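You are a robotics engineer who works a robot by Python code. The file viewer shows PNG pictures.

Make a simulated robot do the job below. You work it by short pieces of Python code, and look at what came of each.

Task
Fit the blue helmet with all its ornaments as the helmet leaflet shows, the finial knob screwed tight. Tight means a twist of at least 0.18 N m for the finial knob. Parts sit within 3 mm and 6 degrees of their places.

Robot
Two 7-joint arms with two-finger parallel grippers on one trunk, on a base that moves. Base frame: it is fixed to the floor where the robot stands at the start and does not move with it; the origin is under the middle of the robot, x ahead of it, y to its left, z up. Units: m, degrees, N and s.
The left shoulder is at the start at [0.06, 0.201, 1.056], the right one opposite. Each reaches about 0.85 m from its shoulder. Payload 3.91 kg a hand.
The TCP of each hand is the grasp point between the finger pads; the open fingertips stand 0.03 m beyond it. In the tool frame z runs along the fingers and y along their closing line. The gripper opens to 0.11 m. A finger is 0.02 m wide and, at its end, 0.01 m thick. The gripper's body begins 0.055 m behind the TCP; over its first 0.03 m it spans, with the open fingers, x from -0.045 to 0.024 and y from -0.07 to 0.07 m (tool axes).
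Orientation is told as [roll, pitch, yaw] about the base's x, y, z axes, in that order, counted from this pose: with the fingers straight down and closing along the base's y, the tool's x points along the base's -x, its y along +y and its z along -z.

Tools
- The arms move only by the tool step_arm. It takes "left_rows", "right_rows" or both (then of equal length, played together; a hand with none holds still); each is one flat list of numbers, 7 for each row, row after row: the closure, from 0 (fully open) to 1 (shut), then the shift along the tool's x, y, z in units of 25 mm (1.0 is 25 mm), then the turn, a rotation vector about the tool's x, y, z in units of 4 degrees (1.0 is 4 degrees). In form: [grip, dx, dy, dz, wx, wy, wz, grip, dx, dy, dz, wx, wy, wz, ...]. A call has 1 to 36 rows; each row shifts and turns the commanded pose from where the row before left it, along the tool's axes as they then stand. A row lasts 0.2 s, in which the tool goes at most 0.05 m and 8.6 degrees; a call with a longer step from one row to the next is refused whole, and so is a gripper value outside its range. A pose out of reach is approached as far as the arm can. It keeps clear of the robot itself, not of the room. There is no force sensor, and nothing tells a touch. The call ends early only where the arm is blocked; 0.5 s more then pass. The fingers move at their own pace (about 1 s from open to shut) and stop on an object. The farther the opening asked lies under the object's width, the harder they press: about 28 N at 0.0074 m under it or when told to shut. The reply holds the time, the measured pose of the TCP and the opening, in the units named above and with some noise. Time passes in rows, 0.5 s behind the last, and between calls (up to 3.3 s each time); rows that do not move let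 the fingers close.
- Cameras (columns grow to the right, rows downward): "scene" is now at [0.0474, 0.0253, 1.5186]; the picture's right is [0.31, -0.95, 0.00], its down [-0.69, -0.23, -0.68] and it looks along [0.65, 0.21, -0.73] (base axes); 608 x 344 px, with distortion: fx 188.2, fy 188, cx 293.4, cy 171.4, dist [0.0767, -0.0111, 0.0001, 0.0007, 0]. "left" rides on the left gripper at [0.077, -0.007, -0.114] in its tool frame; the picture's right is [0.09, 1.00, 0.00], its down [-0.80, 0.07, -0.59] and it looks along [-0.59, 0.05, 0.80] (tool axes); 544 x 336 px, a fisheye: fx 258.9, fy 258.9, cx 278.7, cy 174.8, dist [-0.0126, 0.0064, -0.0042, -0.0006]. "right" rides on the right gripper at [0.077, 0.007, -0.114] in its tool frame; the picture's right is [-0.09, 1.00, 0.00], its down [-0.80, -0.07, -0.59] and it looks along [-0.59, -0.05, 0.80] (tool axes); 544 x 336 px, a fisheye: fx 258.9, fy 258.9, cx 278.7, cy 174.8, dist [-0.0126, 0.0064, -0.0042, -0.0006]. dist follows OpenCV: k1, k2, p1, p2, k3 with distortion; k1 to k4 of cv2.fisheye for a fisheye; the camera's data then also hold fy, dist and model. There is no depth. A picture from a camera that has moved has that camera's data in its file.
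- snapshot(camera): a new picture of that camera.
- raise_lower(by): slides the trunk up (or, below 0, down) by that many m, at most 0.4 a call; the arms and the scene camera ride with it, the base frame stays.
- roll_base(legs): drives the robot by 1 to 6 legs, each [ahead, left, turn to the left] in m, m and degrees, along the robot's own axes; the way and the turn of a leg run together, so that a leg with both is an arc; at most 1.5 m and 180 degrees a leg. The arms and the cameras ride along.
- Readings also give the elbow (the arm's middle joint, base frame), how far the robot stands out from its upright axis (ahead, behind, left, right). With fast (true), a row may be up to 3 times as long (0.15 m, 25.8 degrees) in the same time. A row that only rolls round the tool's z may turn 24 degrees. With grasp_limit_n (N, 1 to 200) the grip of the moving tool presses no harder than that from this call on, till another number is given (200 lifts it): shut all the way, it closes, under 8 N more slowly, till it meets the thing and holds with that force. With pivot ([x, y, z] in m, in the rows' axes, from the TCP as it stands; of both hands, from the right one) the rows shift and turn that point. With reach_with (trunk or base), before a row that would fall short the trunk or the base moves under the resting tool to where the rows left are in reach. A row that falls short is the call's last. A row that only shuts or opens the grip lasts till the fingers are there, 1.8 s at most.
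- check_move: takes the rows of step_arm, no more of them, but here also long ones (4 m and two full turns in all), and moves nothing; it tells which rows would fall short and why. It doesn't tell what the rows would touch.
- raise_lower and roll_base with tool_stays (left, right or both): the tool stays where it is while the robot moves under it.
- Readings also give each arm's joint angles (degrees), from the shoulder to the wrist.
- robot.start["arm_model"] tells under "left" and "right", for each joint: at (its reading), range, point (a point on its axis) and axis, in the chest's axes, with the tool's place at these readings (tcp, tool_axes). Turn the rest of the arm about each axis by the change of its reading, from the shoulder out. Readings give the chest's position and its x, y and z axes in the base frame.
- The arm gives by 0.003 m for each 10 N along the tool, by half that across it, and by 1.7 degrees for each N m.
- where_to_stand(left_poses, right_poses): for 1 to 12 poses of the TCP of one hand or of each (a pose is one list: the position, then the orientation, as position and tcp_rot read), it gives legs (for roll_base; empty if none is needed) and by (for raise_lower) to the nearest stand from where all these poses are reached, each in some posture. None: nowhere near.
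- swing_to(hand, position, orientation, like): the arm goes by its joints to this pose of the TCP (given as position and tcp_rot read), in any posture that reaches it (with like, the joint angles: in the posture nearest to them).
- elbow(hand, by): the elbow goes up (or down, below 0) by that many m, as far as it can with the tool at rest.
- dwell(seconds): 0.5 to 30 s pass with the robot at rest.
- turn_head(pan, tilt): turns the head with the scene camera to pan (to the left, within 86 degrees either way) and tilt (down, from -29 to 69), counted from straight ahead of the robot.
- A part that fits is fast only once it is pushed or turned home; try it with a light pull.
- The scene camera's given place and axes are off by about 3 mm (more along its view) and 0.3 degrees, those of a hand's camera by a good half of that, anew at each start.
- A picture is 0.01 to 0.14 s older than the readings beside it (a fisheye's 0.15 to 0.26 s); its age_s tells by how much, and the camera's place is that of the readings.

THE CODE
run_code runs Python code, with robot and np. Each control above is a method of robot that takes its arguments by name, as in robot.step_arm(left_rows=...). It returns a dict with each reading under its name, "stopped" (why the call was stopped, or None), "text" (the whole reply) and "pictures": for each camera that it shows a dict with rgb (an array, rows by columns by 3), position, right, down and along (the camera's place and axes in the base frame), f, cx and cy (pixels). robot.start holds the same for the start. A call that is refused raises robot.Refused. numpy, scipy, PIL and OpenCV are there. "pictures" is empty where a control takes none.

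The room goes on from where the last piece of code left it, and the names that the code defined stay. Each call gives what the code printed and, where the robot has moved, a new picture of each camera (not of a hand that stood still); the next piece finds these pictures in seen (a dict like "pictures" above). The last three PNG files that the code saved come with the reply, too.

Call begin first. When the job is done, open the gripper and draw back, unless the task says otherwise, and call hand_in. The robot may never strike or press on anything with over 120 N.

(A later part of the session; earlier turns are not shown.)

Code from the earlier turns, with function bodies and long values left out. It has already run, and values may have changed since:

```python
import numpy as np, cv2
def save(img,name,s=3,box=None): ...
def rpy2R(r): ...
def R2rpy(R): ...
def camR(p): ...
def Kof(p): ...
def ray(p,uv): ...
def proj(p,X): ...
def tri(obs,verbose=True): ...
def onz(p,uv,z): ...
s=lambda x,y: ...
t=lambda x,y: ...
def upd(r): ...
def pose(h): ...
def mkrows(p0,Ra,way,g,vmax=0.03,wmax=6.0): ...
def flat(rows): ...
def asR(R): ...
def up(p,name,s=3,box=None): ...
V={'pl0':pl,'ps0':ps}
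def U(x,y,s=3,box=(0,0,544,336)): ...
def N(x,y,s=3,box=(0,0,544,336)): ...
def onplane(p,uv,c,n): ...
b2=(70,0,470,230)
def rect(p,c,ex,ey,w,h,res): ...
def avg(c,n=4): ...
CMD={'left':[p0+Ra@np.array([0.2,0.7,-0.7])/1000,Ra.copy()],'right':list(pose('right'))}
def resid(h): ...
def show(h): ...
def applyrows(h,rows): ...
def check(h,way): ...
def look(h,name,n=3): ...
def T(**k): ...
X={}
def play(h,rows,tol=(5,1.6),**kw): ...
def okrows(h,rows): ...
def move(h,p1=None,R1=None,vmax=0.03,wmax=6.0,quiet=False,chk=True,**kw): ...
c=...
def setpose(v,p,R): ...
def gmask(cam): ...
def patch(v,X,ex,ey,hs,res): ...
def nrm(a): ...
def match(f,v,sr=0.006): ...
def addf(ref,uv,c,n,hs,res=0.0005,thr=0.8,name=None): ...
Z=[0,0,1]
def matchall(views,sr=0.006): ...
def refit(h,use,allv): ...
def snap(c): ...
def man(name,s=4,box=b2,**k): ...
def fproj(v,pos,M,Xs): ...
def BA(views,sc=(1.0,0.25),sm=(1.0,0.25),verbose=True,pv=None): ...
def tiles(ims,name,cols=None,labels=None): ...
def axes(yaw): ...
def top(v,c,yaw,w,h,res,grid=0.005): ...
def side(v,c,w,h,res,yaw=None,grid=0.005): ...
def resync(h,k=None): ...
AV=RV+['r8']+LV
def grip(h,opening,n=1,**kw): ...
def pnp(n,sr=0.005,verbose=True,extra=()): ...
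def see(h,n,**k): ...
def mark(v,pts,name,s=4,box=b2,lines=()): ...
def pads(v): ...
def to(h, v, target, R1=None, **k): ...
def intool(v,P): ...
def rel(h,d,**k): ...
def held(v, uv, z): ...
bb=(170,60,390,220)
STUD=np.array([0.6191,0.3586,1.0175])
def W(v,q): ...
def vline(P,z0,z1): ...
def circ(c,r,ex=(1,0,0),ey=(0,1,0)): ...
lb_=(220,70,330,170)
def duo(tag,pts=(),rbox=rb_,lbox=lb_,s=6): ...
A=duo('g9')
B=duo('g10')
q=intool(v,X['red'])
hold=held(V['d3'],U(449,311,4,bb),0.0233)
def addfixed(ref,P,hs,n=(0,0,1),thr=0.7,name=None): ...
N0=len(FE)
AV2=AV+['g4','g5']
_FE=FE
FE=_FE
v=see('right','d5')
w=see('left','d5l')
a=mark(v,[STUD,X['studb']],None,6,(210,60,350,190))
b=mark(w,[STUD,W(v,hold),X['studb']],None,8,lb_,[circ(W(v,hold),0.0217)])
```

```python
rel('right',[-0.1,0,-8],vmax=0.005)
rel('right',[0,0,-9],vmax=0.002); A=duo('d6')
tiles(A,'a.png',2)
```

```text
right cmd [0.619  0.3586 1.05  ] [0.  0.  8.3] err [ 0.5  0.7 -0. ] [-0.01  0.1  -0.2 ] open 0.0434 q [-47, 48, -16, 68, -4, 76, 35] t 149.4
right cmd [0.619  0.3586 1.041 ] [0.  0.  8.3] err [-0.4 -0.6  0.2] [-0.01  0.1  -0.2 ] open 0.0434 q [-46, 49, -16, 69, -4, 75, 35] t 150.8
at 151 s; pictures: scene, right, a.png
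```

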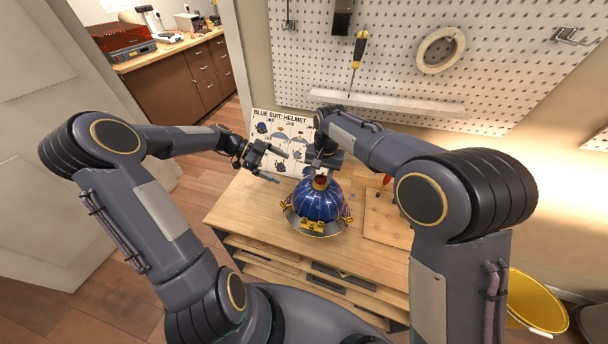

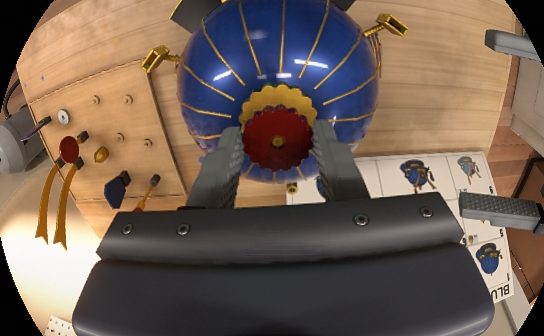

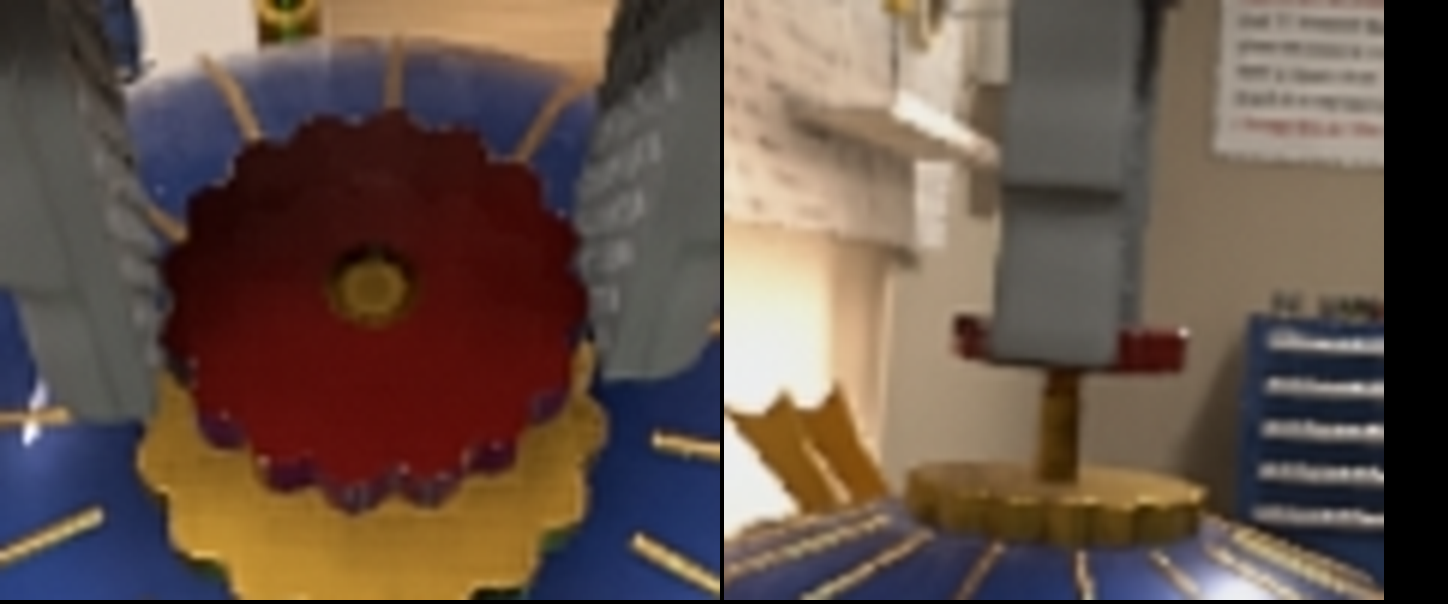

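```python
rel('right',[0,0,-19.7],vmax=0.004)
grip('right',0.054)
rel('right',[0,0,55],vmax=0.015); B=duo('d7')
tiles(B,'a.png',2)
def Tm(**k): return tri([(V[n],U(*uv,4,b2)) for n,uv in k.items()])
print('crest holder/top');Tm(r2=(838,684),r3=(803,604),r4=(683,510),r7=(868,478),r6=(1135,402))
print('crest centre');Tm(r4=(673,445),r7=(871,414),r3=(799,537),r1=(811,476),d0=(1352,375))
print('w1 holder');Tm(r4=(856,380),r7=(616,630),r3=(805,418),r6=(828,235))
print('w1 tip');Tm(r7=(514,568),r4=(918,290),h3=(1471,380))
print('w2 holder');Tm(r1=(1100,630),r2=(1138,752),r3=(973,818),r4=(617,742))
print('w2 tip');Tm(r0=(1062,425),r1=(1218,560),r2=(1247,655),r3=(1085,775))
print('w2 other');Tm(r0=(941,434),r1=(1059,590),r2=(1087,680),r3=(908,716))
```

```text
right cmd [0.619  0.3586 1.0213] [0.  0.  8.3] err [-0.7  0.5 -0.7] [-0.11  0.08 -0.3 ] open 0.0434 q [-46, 50, -16, 71, -4, 72, 36] t 152.5
right opening 0.0544
right cmd [0.619  0.3586 1.0763] [0.  0.  8.3] err [-0.4  0.7 -1.1] [-0.11  0.08 -0.2 ] open 0.0544 q [-47, 48, -16, 65, -4, 81, 36] t 155.1
crest holder/top
[ 0.7337 -0.008   0.8077] [[0.0, -0.1], [0.4, 0.2], [0.1, -0.6], [0.1, 0.4], [0.6, 0.4]]
crest centre
[ 0.7336 -0.0087  0.8464] [[-0.3, 0.3], [-0.5, -0.1], [-0.6, 0.1], [0.1, -0.3], [0.4, -0.1]]
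w1 holder
[0.8285 0.066  0.8038] [[0.2, -0.3], [-0.0, 0.3], [-0.2, 0.4], [0.4, -0.4]]
w1 tip
[0.8587 0.0673 0.851 ] [[0.5, 2.0], [0.1, 0.3], [1.2, -0.7]]
w2 holder
[ 0.694  -0.1144  0.8058] [[0.3, 1.0], [0.1, -0.9], [-0.9, -0.1], [0.7, 0.4]]
w2 tip
[ 0.6976 -0.1432  0.8543] [[0.2, -0.0], [-0.4, -0.3], [0.6, 0.9], [-0.1, -1.0]]
w2 other
[ 0.6899 -0.0869  0.8553] [[0.1, -1.0], [-0.1, 0.1], [-0.2, -0.7], [-1.0, 2.0]]
at 156 s; pictures: scene, right, a.png
```

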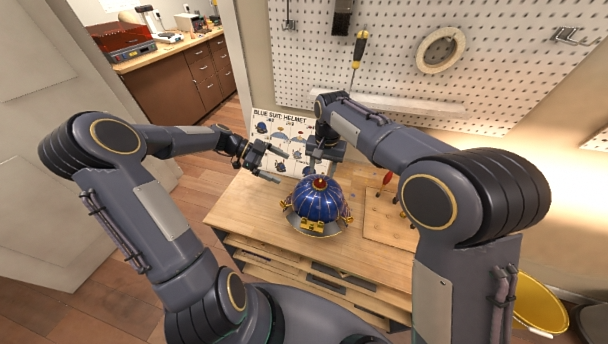

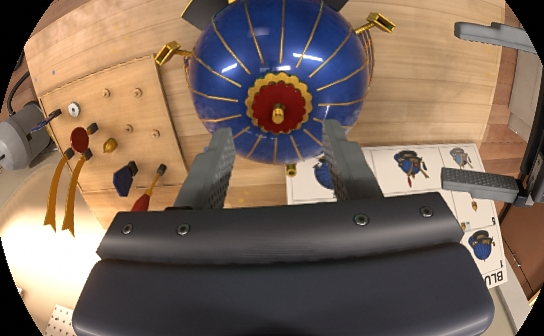

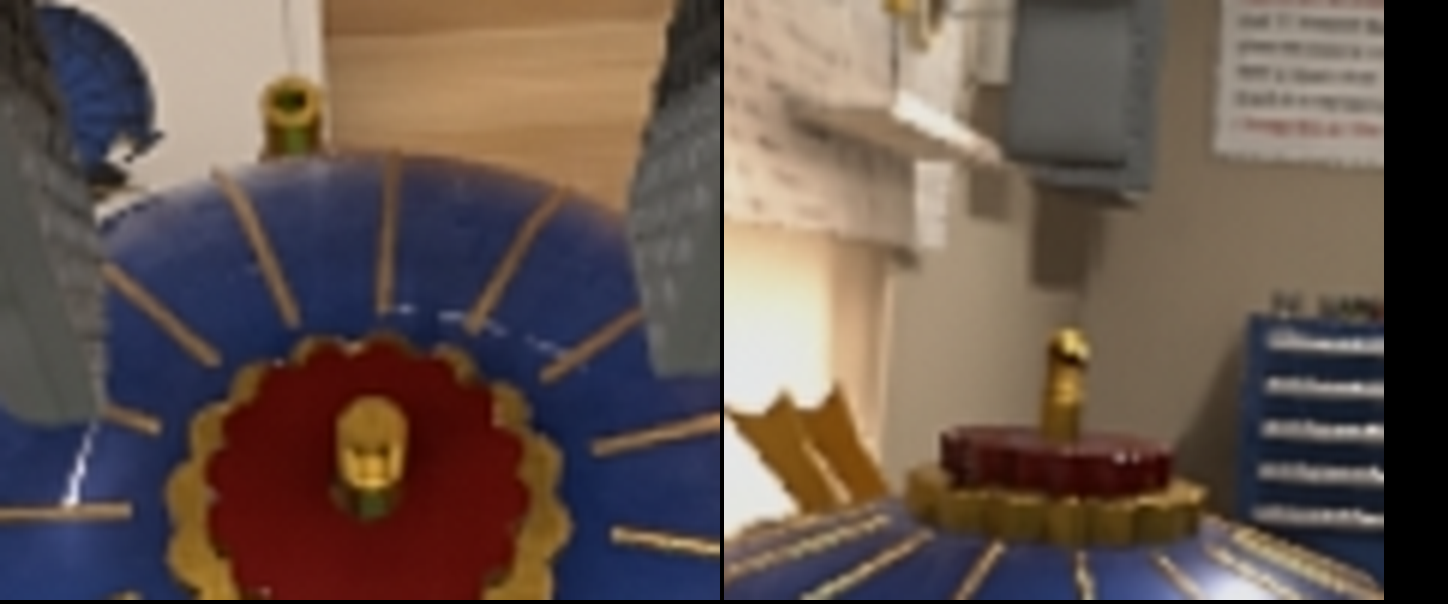

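```python
def side2(v,c,w,h,res,yaw,grid=0.01):
    im=side(v,c,w,h,res,yaw,grid=None)
    for x in np.arange(-int(w/2/grid),int(w/2/grid)+1):
        for y in np.arange(-int(h/2/grid),int(h/2/grid)+1):
            cv2.circle(im,(int(round((x*grid+w/2)/res)),int(round((y*grid+h/2)/res))),2 if (x or y) else 4,(0,255,255) if (x or y) else (255,0,0),-1)
    return im
tiles([side2(V['r4'],[0.7336,-0.0083,0.83],0.08,0.11,0.0002,98),side2(V['d0'],[0.7336,-0.0083,0.83],0.08,0.11,0.0002,98),side2(V['r4'],[0.8285,0.066,0.83],0.08,0.11,0.0002,98),side2(V['r7'],[0.8285,0.066,0.83],0.08,0.11,0.0002,98),
 side2(V['r2'],[0.694,-0.1144,0.83],0.08,0.11,0.0002,8),side2(V['r3'],[0.694,-0.1144,0.83],0.08,0.11,0.0002,8)],'a.png',3,['crest r4','crest d0','w1 r4','w1 r7','w2 r2','w2 r3'])
print('horn1');Tm(r4=(854,560),r7=(722,395),r3=(978,558),r2=(940,570),r1=(917,385))
print('horn2');Tm(r4=(898,680),r7=(735,303),r3=(1107,622),r2=(1083,566),r1=(1067,392))
print('horn1 tips');Tm(r4=(1041,166),r7=(513,120),r2=(918,162),r3=(1073,146));Tm(r4=(1121,187),r7=(430,153),r2=(899,166),r3=(1101,146))
tiles([side2(V['r4'],[0.836,-0.0445,0.88],0.14,0.22,0.00025,98),side2(V['r7'],[0.836,-0.0445,0.88],0.14,0.22,0.00025,98),side2(V['r2'],[0.832,0.137,0.88],0.06,0.22,0.00025,20),side2(V['l3'],[0.832,0.137,0.88],0.06,0.22,0.00025,-60)],'b.png')
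```

```text
horn1
[ 0.7958 -0.0505  0.808 ] [[-0.3, 0.3], [-0.6, -0.5], [-0.4, 0.2], [-0.2, -0.1], [0.1, 0.2]]
horn2
[ 0.7945 -0.1113  0.8075] [[0.1, 0.2], [-0.4, -0.1], [-0.6, -0.3], [-0.1, -0.1], [0.5, 0.7]]
horn1 tips
[ 0.8611 -0.039   0.9625] [[0.0, -0.8], [0.0, 1.3], [1.1, -0.6], [-0.4, 0.2]]
[ 0.8952 -0.0359  0.9491] [[0.4, -0.5], [0.6, 0.2], [-0.3, 0.2], [0.4, 0.0]]
at 156 s; pictures: a.png
```

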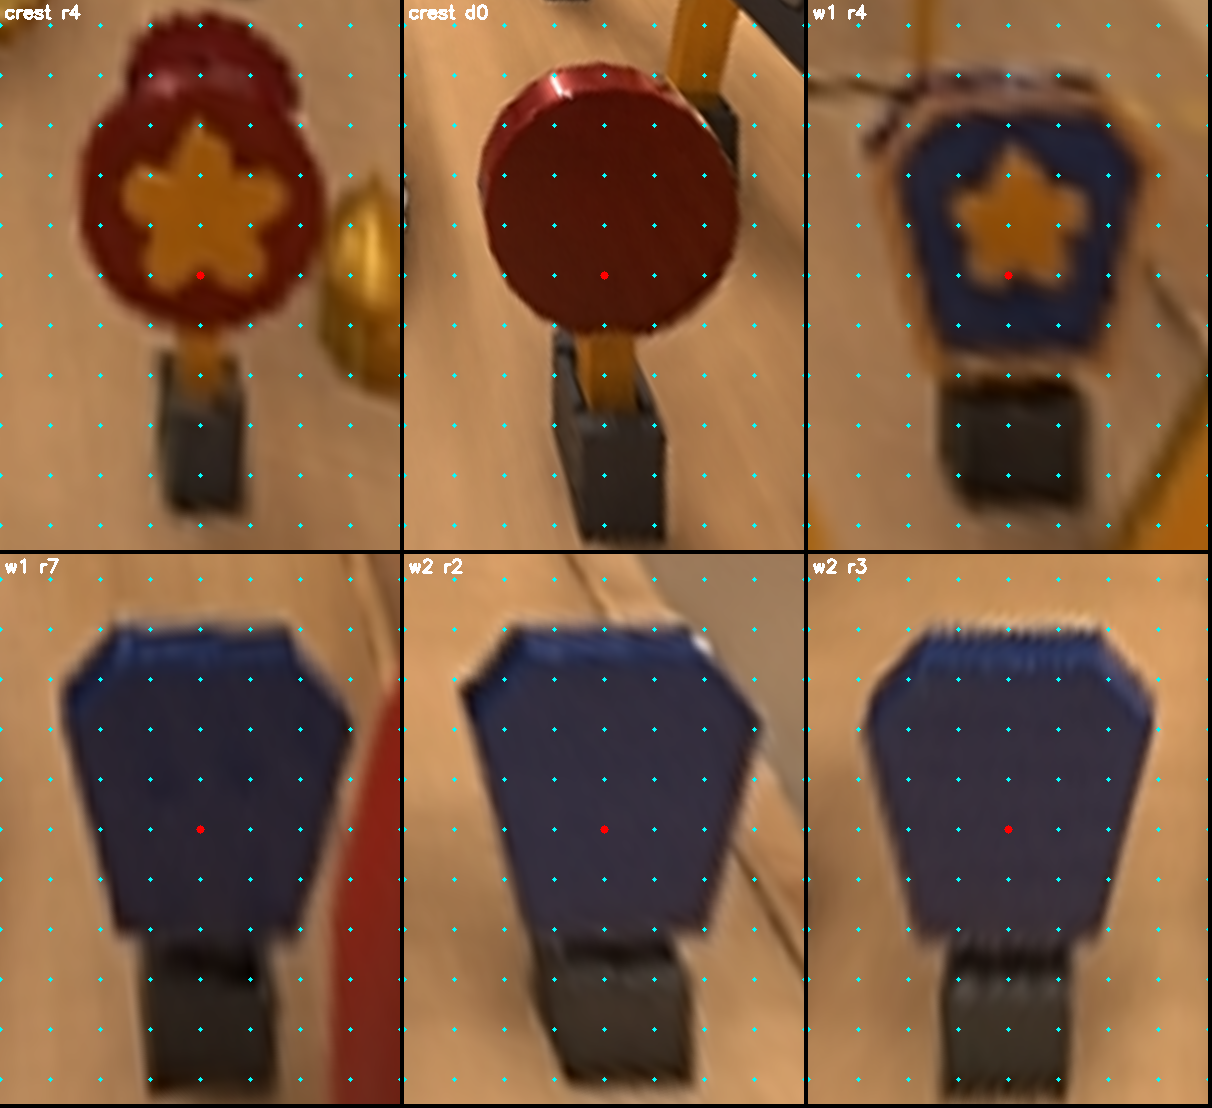

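View /workdir/runs/start0/b.png

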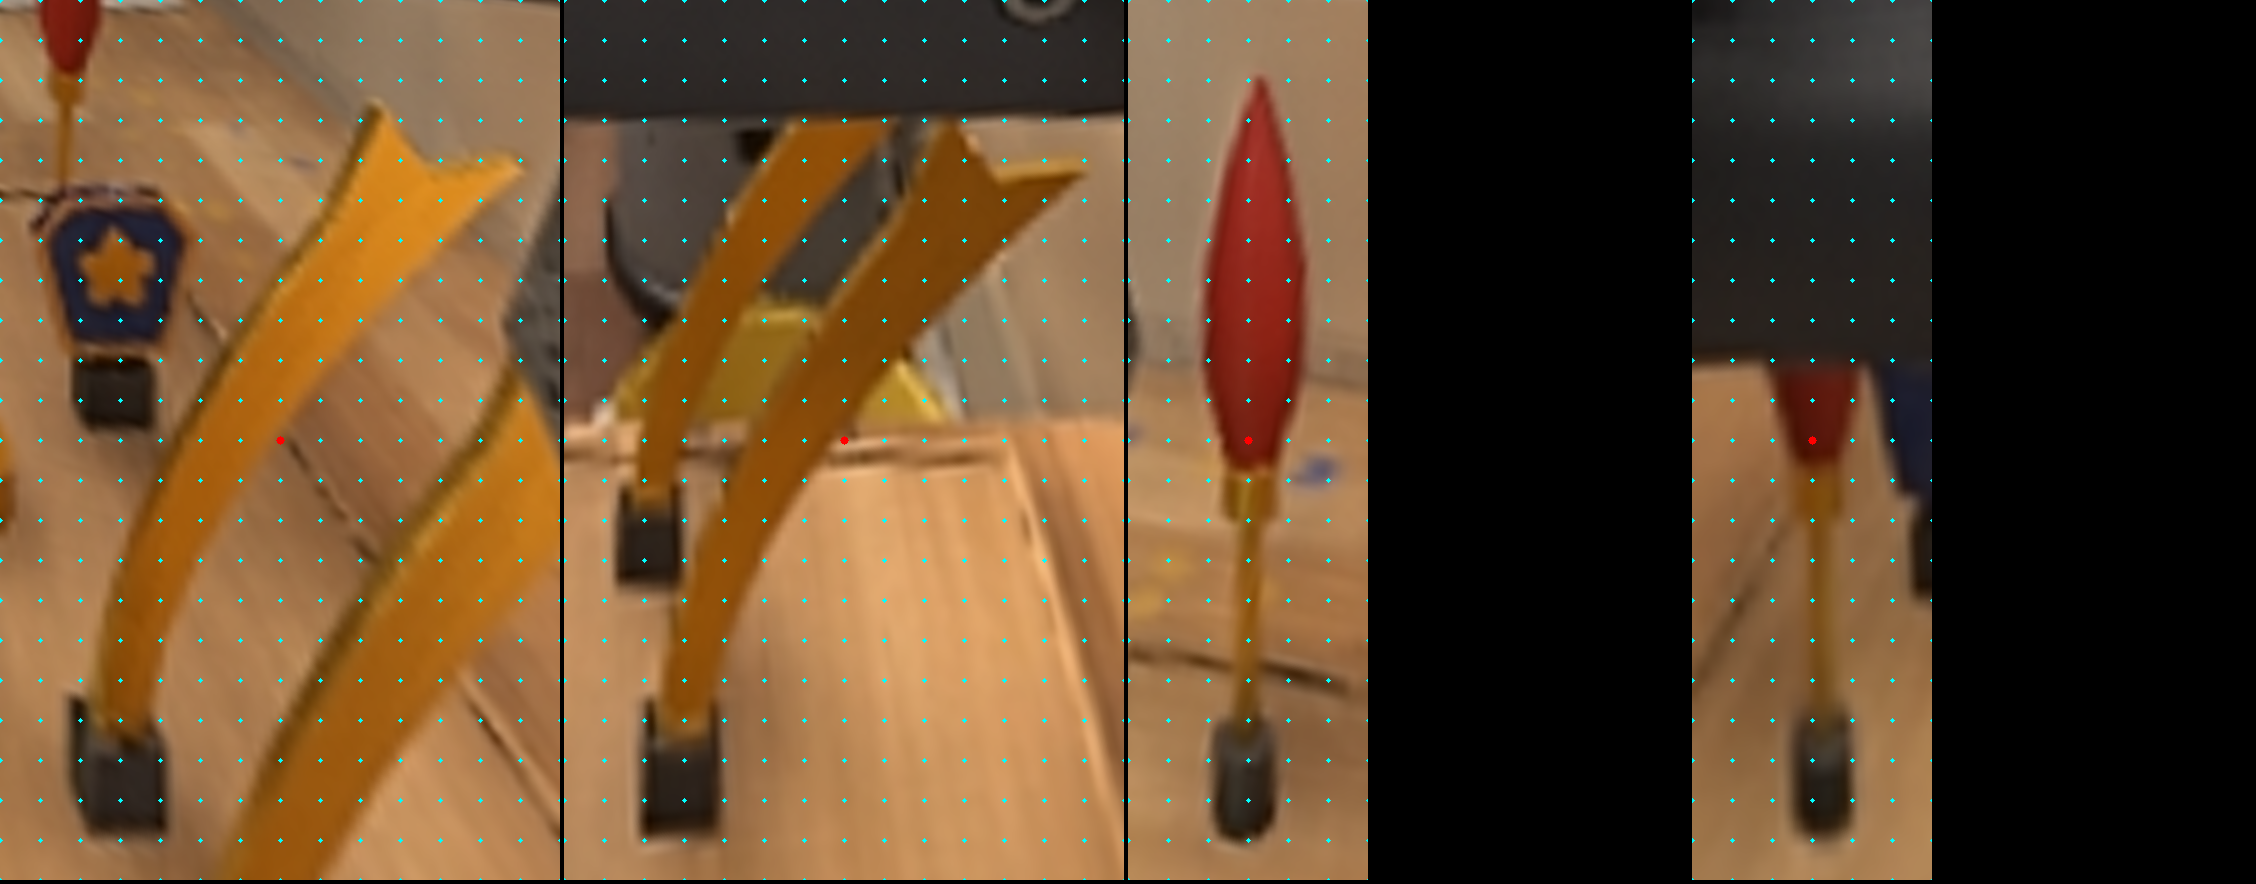

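```python
move('right',[0.62,0.33,1.11]); move('right',[0.66,0.10,1.08],[0,0,-30])
grip('right',0.044)
move('right',[X['silver'][0],X['silver'][1],0.96],[0,0,-81.7])
move('right',[X['silver'][0],X['silver'][1],0.86],vmax=0.02)
v=see('right','e0'); print(intool(v,X['silver']))
mark(v,[X['red'],X['silver'],X['knobtip']],'b.png',4,b2,pads(v))
```

```text
right cmd [0.62 0.33 1.11] [0.  0.  8.3] err [-0.8  1.  -0.3] [-0.23  0.17 -0.2 ] open 0.0544 q [-46, 43, -17, 65, -5, 84, 34] t 156.4
right cmd [0.66 0.1  1.08] [  0.   0. -30.] err [-0.1 -0.5 -0.2] [-0.22  0.01 -0.2 ] open 0.0544 q [-35, 27, -32, 84, -6, 75, 45] t 158.8
right opening 0.0443
right cmd [ 0.6908 -0.0532  0.96  ] [  0.    0.  -81.7] err [0.3 0.4 2.5] [ 0.01 -0.1  -0.2 ] open 0.0443 q [-16, 36, -43, 87, 6, 58, 67] t 162.3
right cmd [ 0.6908 -0.0532  0.86  ] [  0.    0.  -81.7] err [0.1 1.9 1.9] [ 0.01 -0.1  -0.1 ] open 0.0443 q [-8, 45, -38, 91, 10, 44, 64] t 163.8
e0 n 1 med 0.08 tool [ 0.6895 -0.0529  0.8617] -cmd [-1.23  0.29  1.72 -0.08 -0.05 -0.07] -meas [-1.07 -1.61 -0.38  0.01  0.06  0.03] sd [0.2  0.36 0.73]
[-0.37  1.13 65.29]
at 164 s; pictures: scene, right, b.png
```

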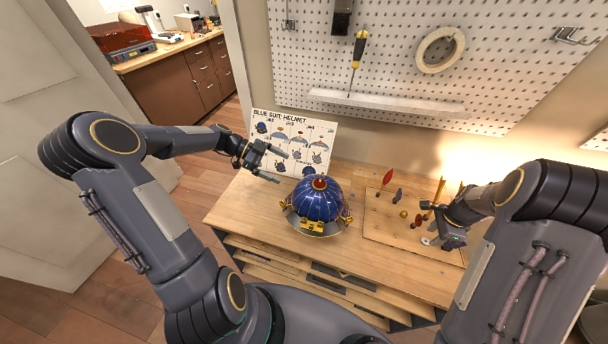

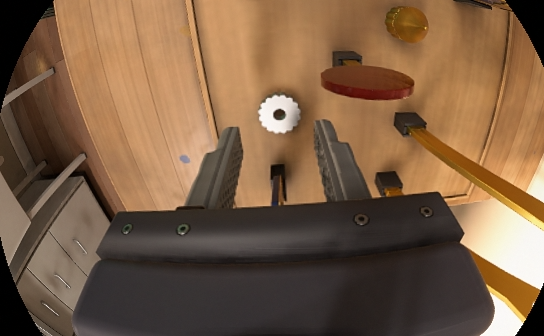

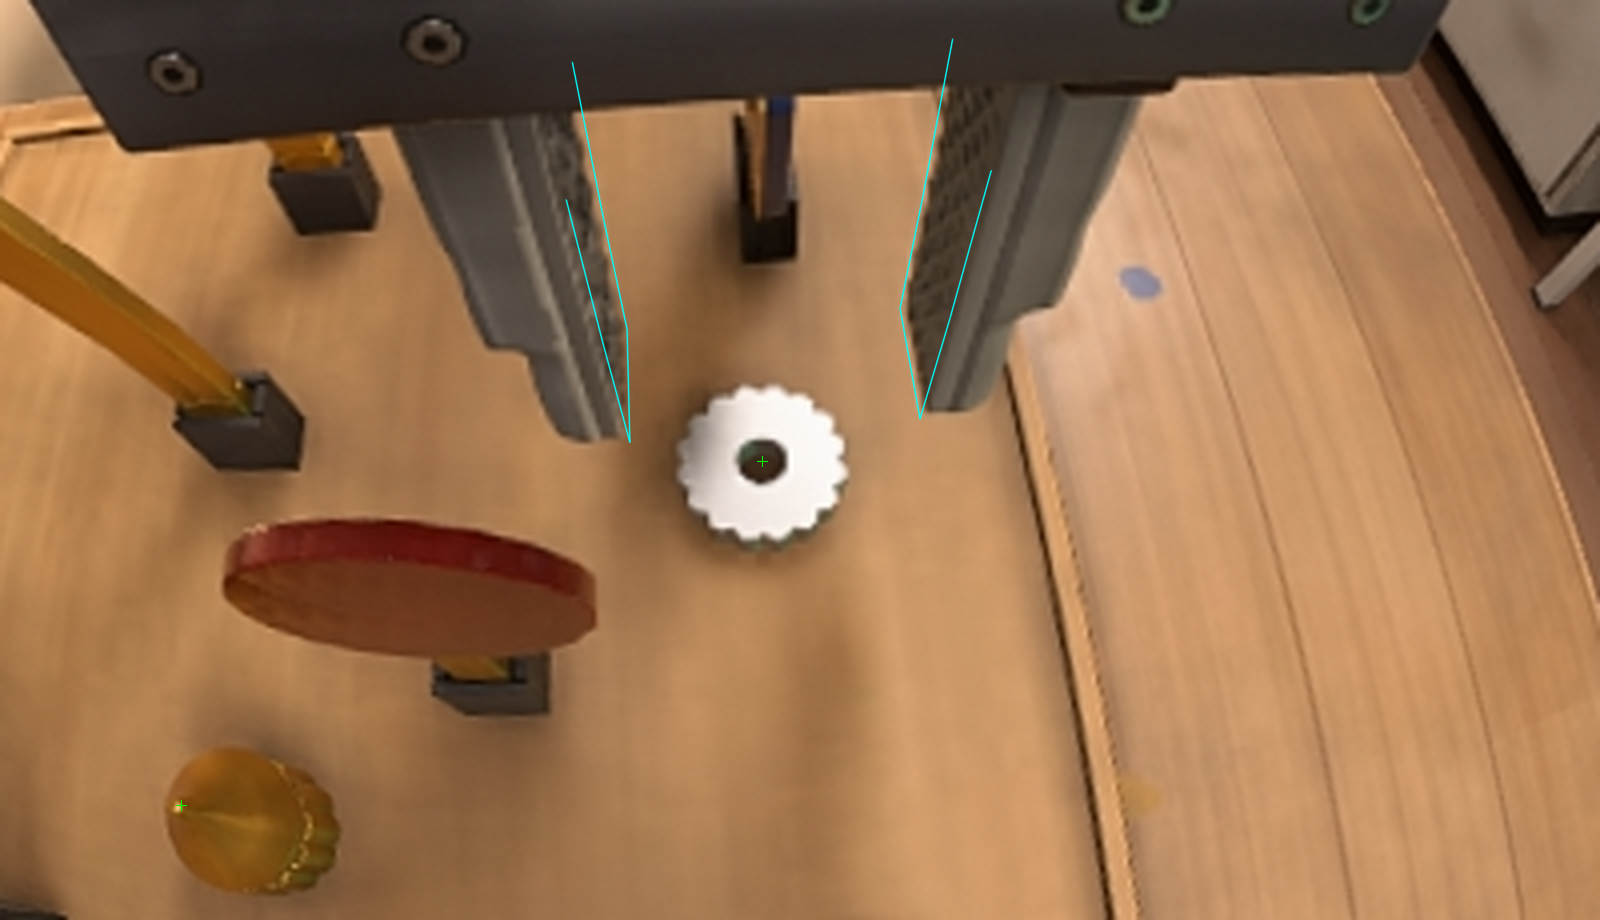

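```python
to('right',v,[X['silver'][0],X['silver'][1],0.8198],vmax=0.01)
v=see('right','e1'); q=intool(v,X['silver']);print(q)
a=mark(v,[X['silver']],None,4,bb,pads(v))
assert abs(q[0])<2 and abs(q[1])<2 and abs(q[2]-23.4)<1.5
grip('right',0.037)
grip('right',0.0,grasp_limit_n=16)
v=see('right','e2');print(intool(v,X['silver']))
b=mark(v,[X['silver']],None,4,bb,pads(v))
rel('right',[0,0,15],vmax=0.005)
rel('right',[0,0,90],vmax=0.02)
v=see('right','e3')
c=mark(v,[],None,4,bb,pads(v))
tiles([a,b,c],'a.png',2)
```

```text
right cmd [ 0.692  -0.0535  0.8181] [  0.    0.  -81.7] err [ 1.   0.6 -0.9] [-0.08 -0.11  0.  ] open 0.0443 q [-5, 50, -36, 90, 12, 39, 62] t 165.6
e1 n 1 med 0.06 tool [ 0.6922 -0.054   0.8179] -cmd [ 0.17 -0.54 -0.21 -0.07 -0.08 -0.07] -meas [-0.74 -1.02  0.97  0.01  0.03  0.03] sd [0.12 0.4  0.69]
[ 1.05 -1.29 21.43]
Traceback (most recent call last):
  File "code44", line 5, in <module>
    assert abs(q[0])<2 and abs(q[1])<2 and abs(q[2]-23.4)<1.5
           ^^^^^^^^^^^^^^^^^^^^^^^^^^^^^^^^^^^^^^^^^^^^^^^^^^
AssertionError
at 166 s; pictures: scene, right
```

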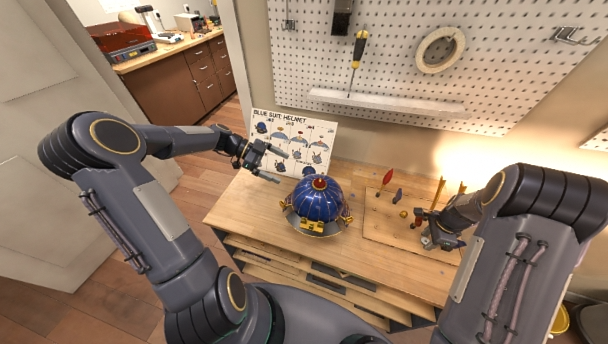

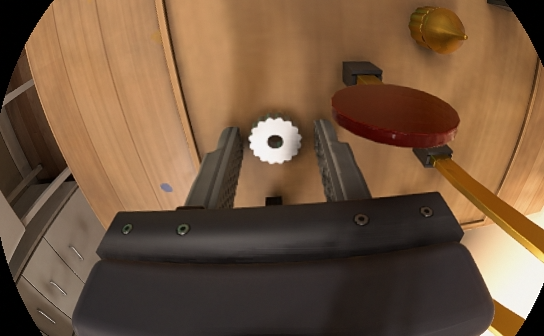

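```python
to('right',v,[X['silver'][0],X['silver'][1],0.8196],vmax=0.01)
v=see('right','e1'); q=intool(v,X['silver']);print(q)
mark(v,[X['silver'],X['knobtip'],X['spot3']],'a.png',4,(100,0,500,230),pads(v))
```

```text
right cmd [ 0.6906 -0.0527  0.8198] [  0.    0.  -81.7] err [0.  0.2 0.7] [-0.08 -0.11 -0.1 ] open 0.0443 q [-5, 50, -36, 90, 12, 39, 62] t 166.6
e1 n 1 med 0.06 tool [ 0.6907 -0.0535  0.8206] -cmd [ 0.09 -0.81  0.78 -0.07 -0.09 -0.07] -meas [ 0.08 -0.96  0.19  0.01  0.03  0.03] sd [0.13 0.34 0.58]
[ 0.29  0.08 24.16]
at 167 s; pictures: scene, a.png
```

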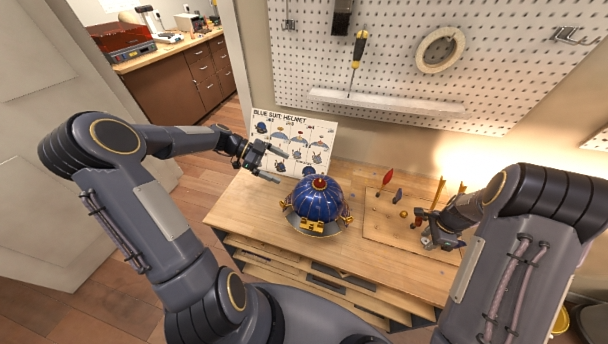

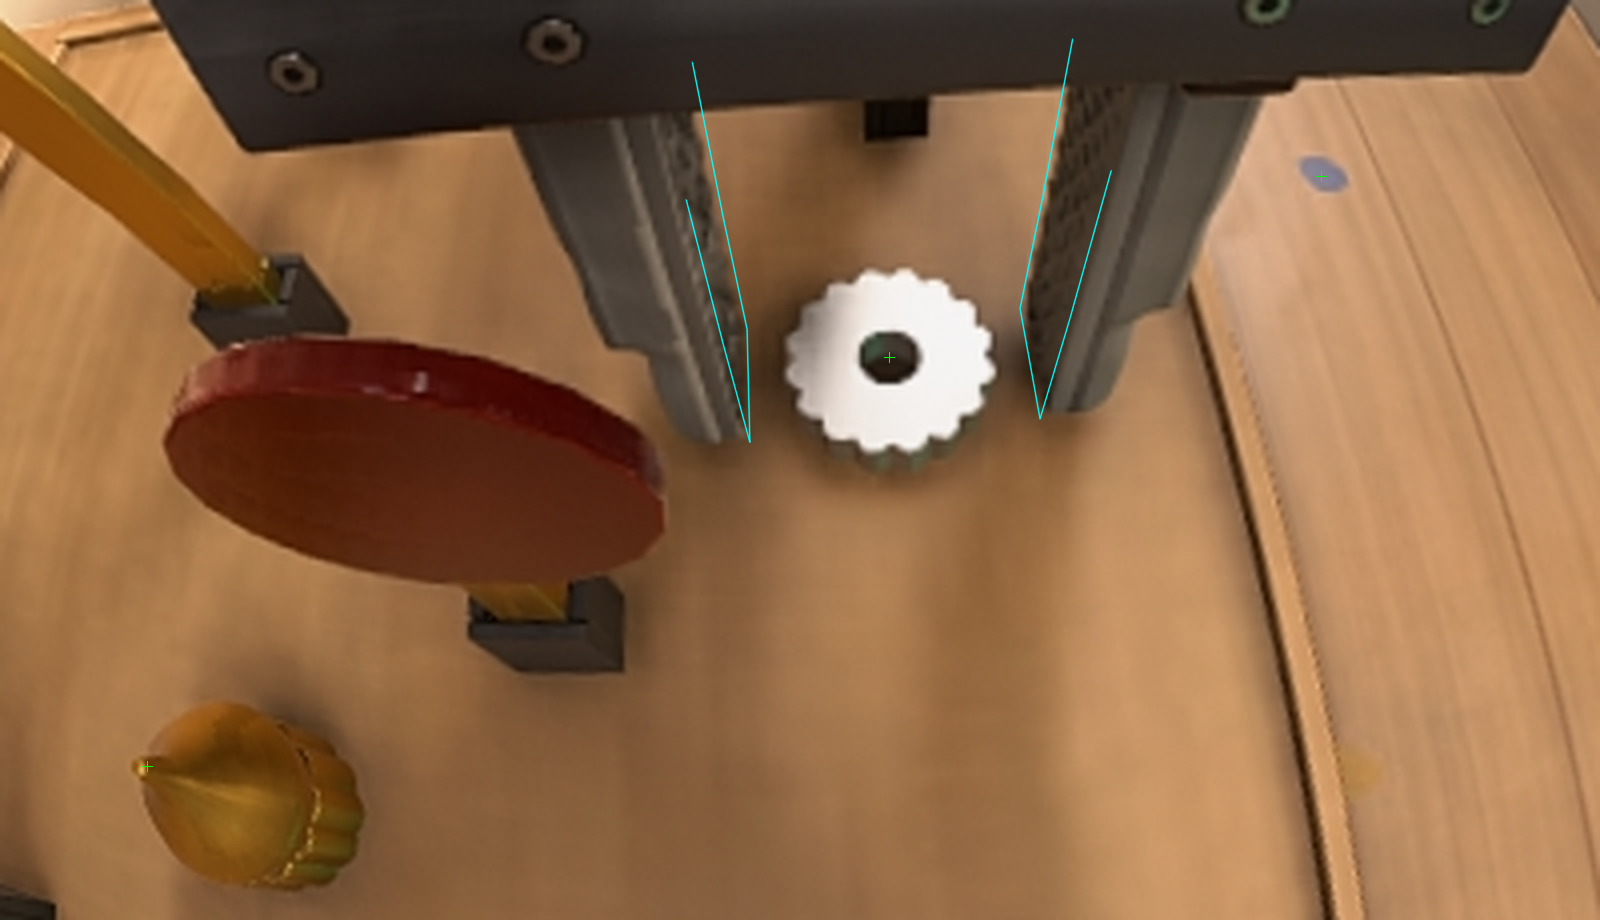

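```python
grip('right',0.037)
grip('right',0.0,grasp_limit_n=16)
rel('right',[0,0,15],vmax=0.005)
rel('right',[0,0,120],vmax=0.02)
for f in FE:
    if f['name']=='silver': f['gone']=True
move('right',[0.66,0.08,1.10],[0,0,8.3])
move('right',[STUD[0],STUD[1],1.10])
move('right',[STUD[0],STUD[1],1.058],vmax=0.015)
v=see('right','e5');w=see('left','e5l')
a=mark(v,[STUD,X['studb']],None,6,(210,60,350,190))
b=mark(w,[STUD,X['studb']],None,8,lb_)
tiles([a,b],'a.png')
```

```text
right opening 0.0422
right opening 0.0313
right cmd [ 0.6906 -0.0527  0.8348] [  0.    0.  -81.7] err [ 0.3 -0.3  0.1] [-0.11  0.08 -0.2 ] open 0.0313 q [-6, 48, -37, 91, 12, 41, 63] t 170.3
right cmd [ 0.6906 -0.0527  0.9548] [  0.    0.  -81.7] err [-0.2  0.6  0.1] [-0.11  0.08 -0.2 ] open 0.0313 q [-16, 36, -43, 88, 6, 57, 67] t 172.0
right cmd [0.66 0.08 1.1 ] [0.  0.  8.3] err [-1.   3.   2.4] [-0.31  0.06  0.  ] open 0.0313 q [-27, 23, -22, 82, -12, 79, 8] t 175.5
right cmd [0.6191 0.3586 1.1   ] [0.  0.  8.3] err [-2.3  0.9  1.6] [ 0.33 -0.15 -0.1 ] open 0.0313 q [-47, 47, -15, 61, -5, 84, 36] t 178.1
right cmd [0.6191 0.3586 1.058 ] [0.  0.  8.3] err [-0.1  0.1  1.4] [ 0.21 -0.07 -0.1 ] open 0.0313 q [-46, 48, -15, 67, -5, 77, 36] t 179.1
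e5 n 5 med 0.25 tool [0.6186 0.3584 1.0595] -cmd [-0.51 -0.16  1.5   0.21 -0.06 -0.08] -meas [-0.31 -0.16 -0.2  -0.    0.01  0.02] sd [0.32 0.32 0.32]
e5l n 5 med 0.21 tool [0.5843 0.5097 1.0476] -cmd [-0.47 -0.66 -0.6   0.04 -0.19  0.18] -meas [ 0.4   0.75  0.55 -0.02 -0.03  0.05] sd [0.55 0.67 0.57]
at 180 s; pictures: scene, right, a.png
```

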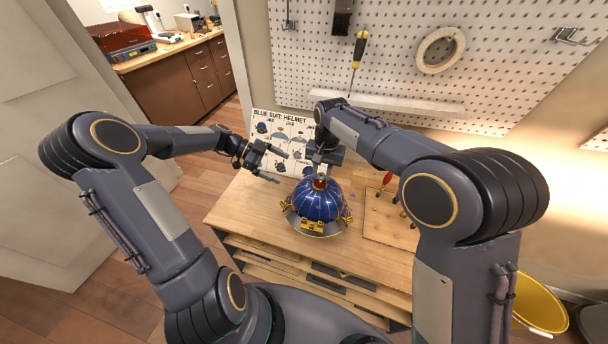

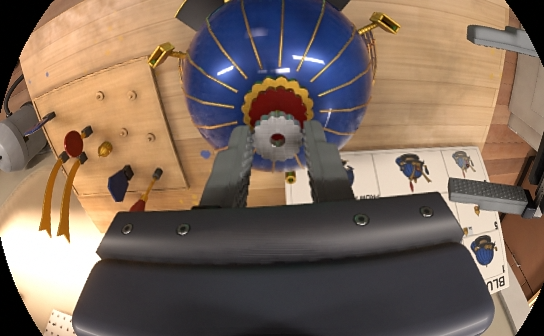

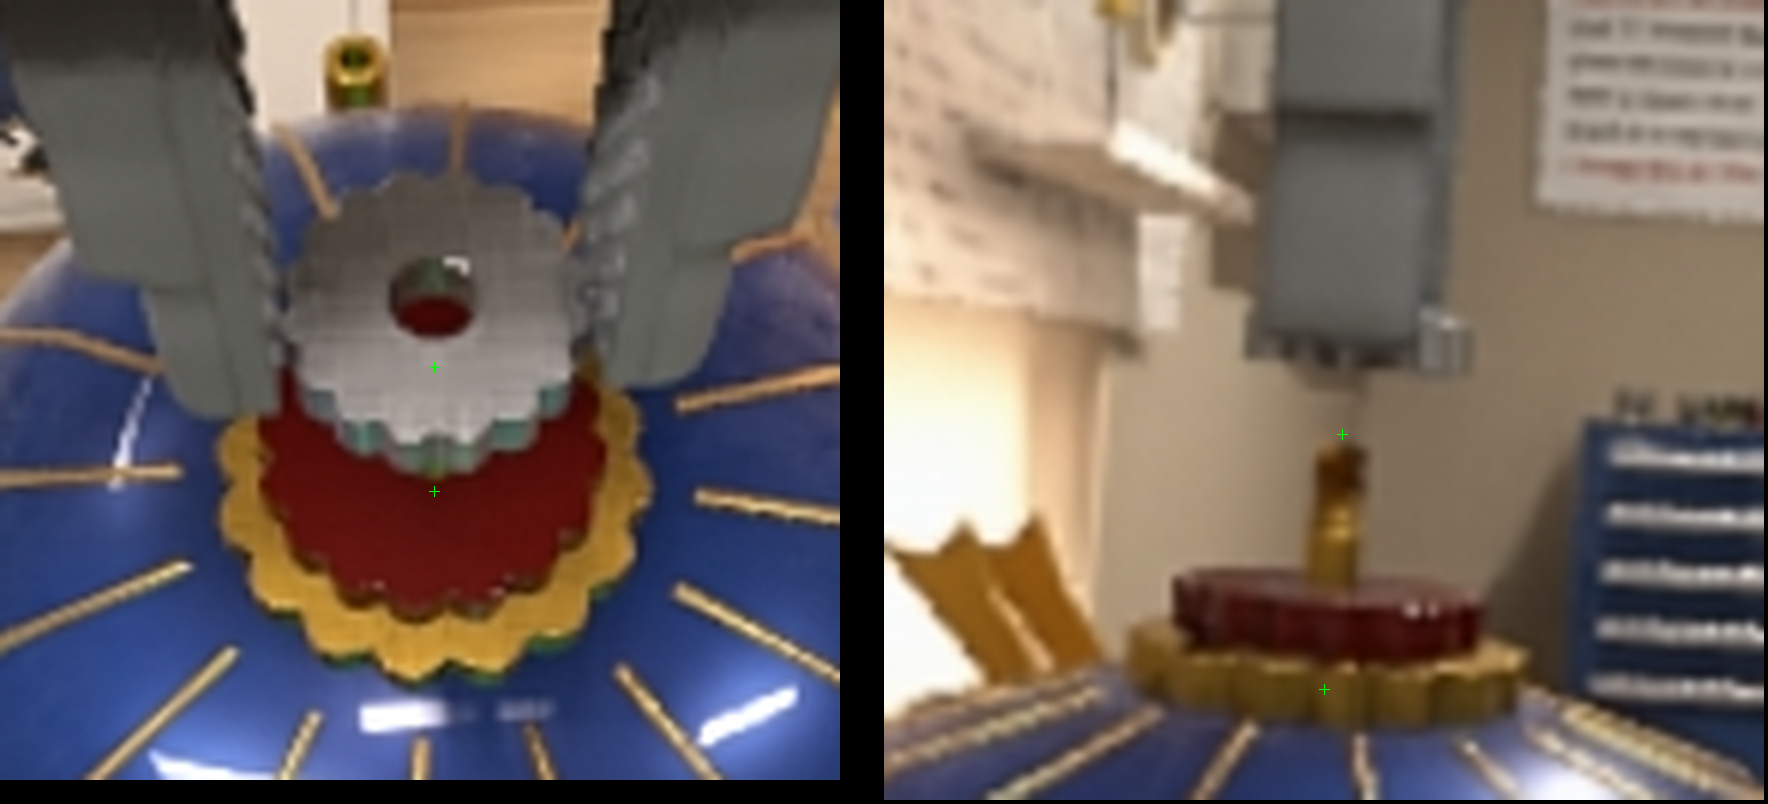

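```python
rel('right',[1.4,-0.1,-8],vmax=0.005); A=duo('e6')
rel('right',[0,0,-9],vmax=0.002); B=duo('e7')
tiles(A+B,'a.png',2)
```

```text
right cmd [0.6205 0.3585 1.05  ] [0.  0.  8.3] err [-0.7  0.1  1. ] [ 0.21 -0.07 -0.1 ] open 0.0313 q [-46, 48, -15, 68, -5, 76, 36] t 180.8
right cmd [0.6205 0.3585 1.041 ] [0.  0.  8.3] err [0.2 0.2 0.4] [ 0.11 -0.08 -0.1 ] open 0.0313 q [-46, 49, -15, 69, -5, 75, 36] t 182.6
at 183 s; pictures: scene, right, a.png
```

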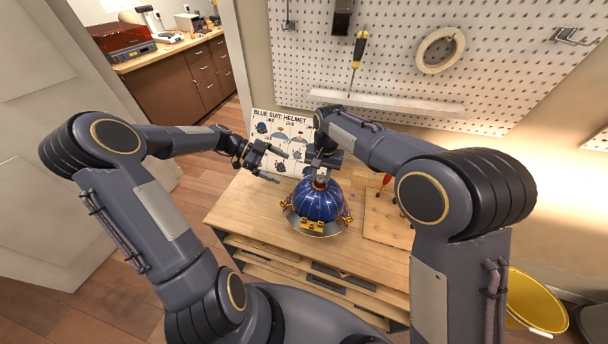

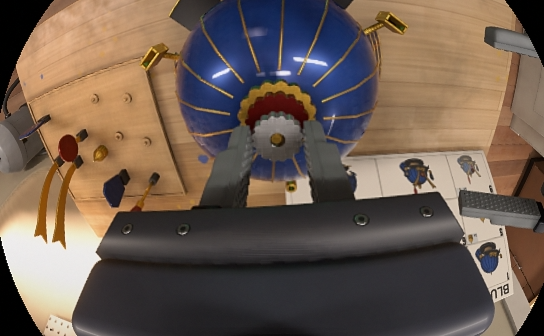

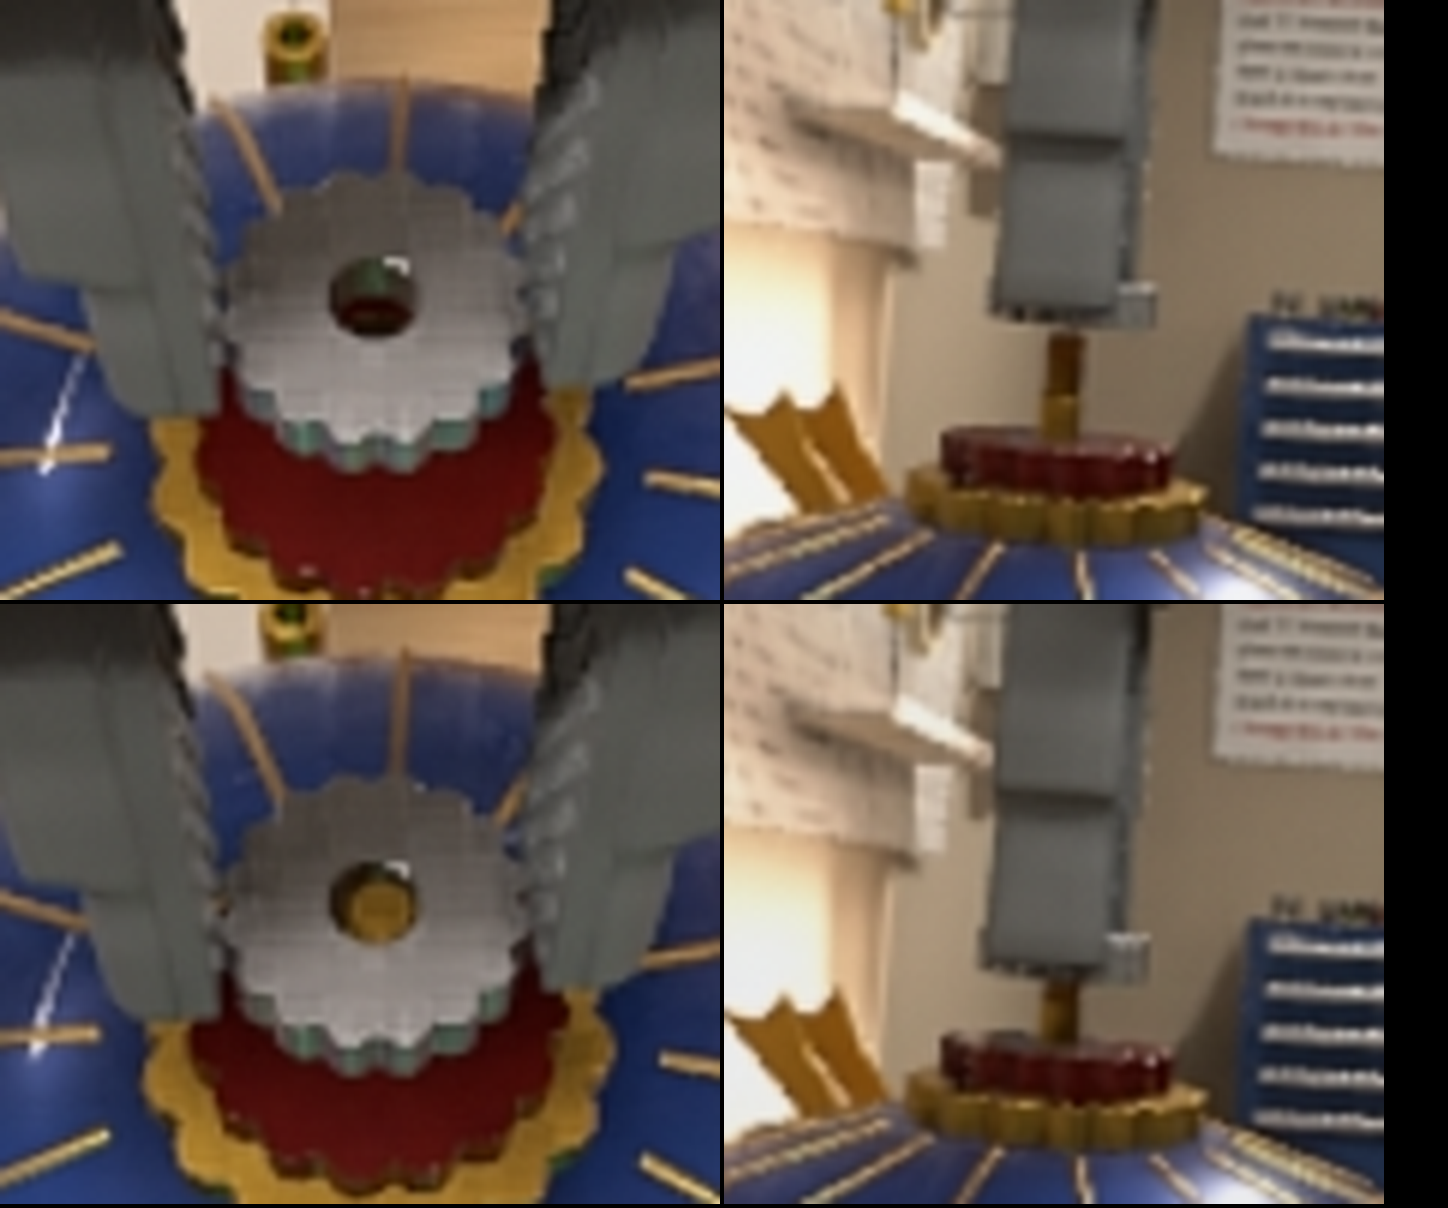

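```python
rel('right',[0,0,-13],vmax=0.004)
grip('right',0.04)
rel('right',[0,0,50],vmax=0.015); B=duo('e8')
tiles(B,'a.png',2)
OBS=(CMD['left'][0].copy(),CMD['left'][1].copy())
move('left',[0.575,0.55,1.20],[0,-80,-81.7])
look('left','prof1');w=V['prof1'];setpose(w,*w['meas'])
p,R=pose('right')
save(side2(w,p+np.array([0,0,0.09]),0.28,0.28,0.0003,-81.7),'b.png',1)
move('right',None,[0,0,-81.7])
look('left','prof2');w=V['prof2'];setpose(w,*w['meas'])
save(side2(w,p+np.array([0,0,0.09]),0.28,0.28,0.0003,-81.7),'c.png',1)
```

```text
right cmd [0.6205 0.3585 1.028 ] [0.  0.  8.3] err [-0.3  0.6  0.4] [ 0.1   0.01 -0.1 ] open 0.0313 q [-45, 50, -15, 70, -5, 73, 36] t 184.4
right opening 0.0399
right cmd [0.6205 0.3585 1.078 ] [0.  0.  8.3] err [-1.1 -0.2  1.5] [ 0.1   0.01 -0.1 ] open 0.0399 q [-46, 47, -15, 64, -5, 81, 36] t 186.9
left cmd [0.575 0.55  1.2  ] [ -0.  -80.  -81.7] err [ 1.1 -0.1 -1. ] [ 0.01 -0.1  -0.11] open 0.11 q [43, 26, 26, 75, 46, 100, -106] t 189.0
right cmd [0.6205 0.3585 1.078 ] [  0.    0.  -81.7] err [-0.3  0.6  0.9] [-0.01  0.1  -0.1 ] open 0.0399 q [-56, 51, -36, 64, 10, 82, 117] t 192.8
at 193 s; pictures: scene, right, left, a.png, b.png, c.png
```

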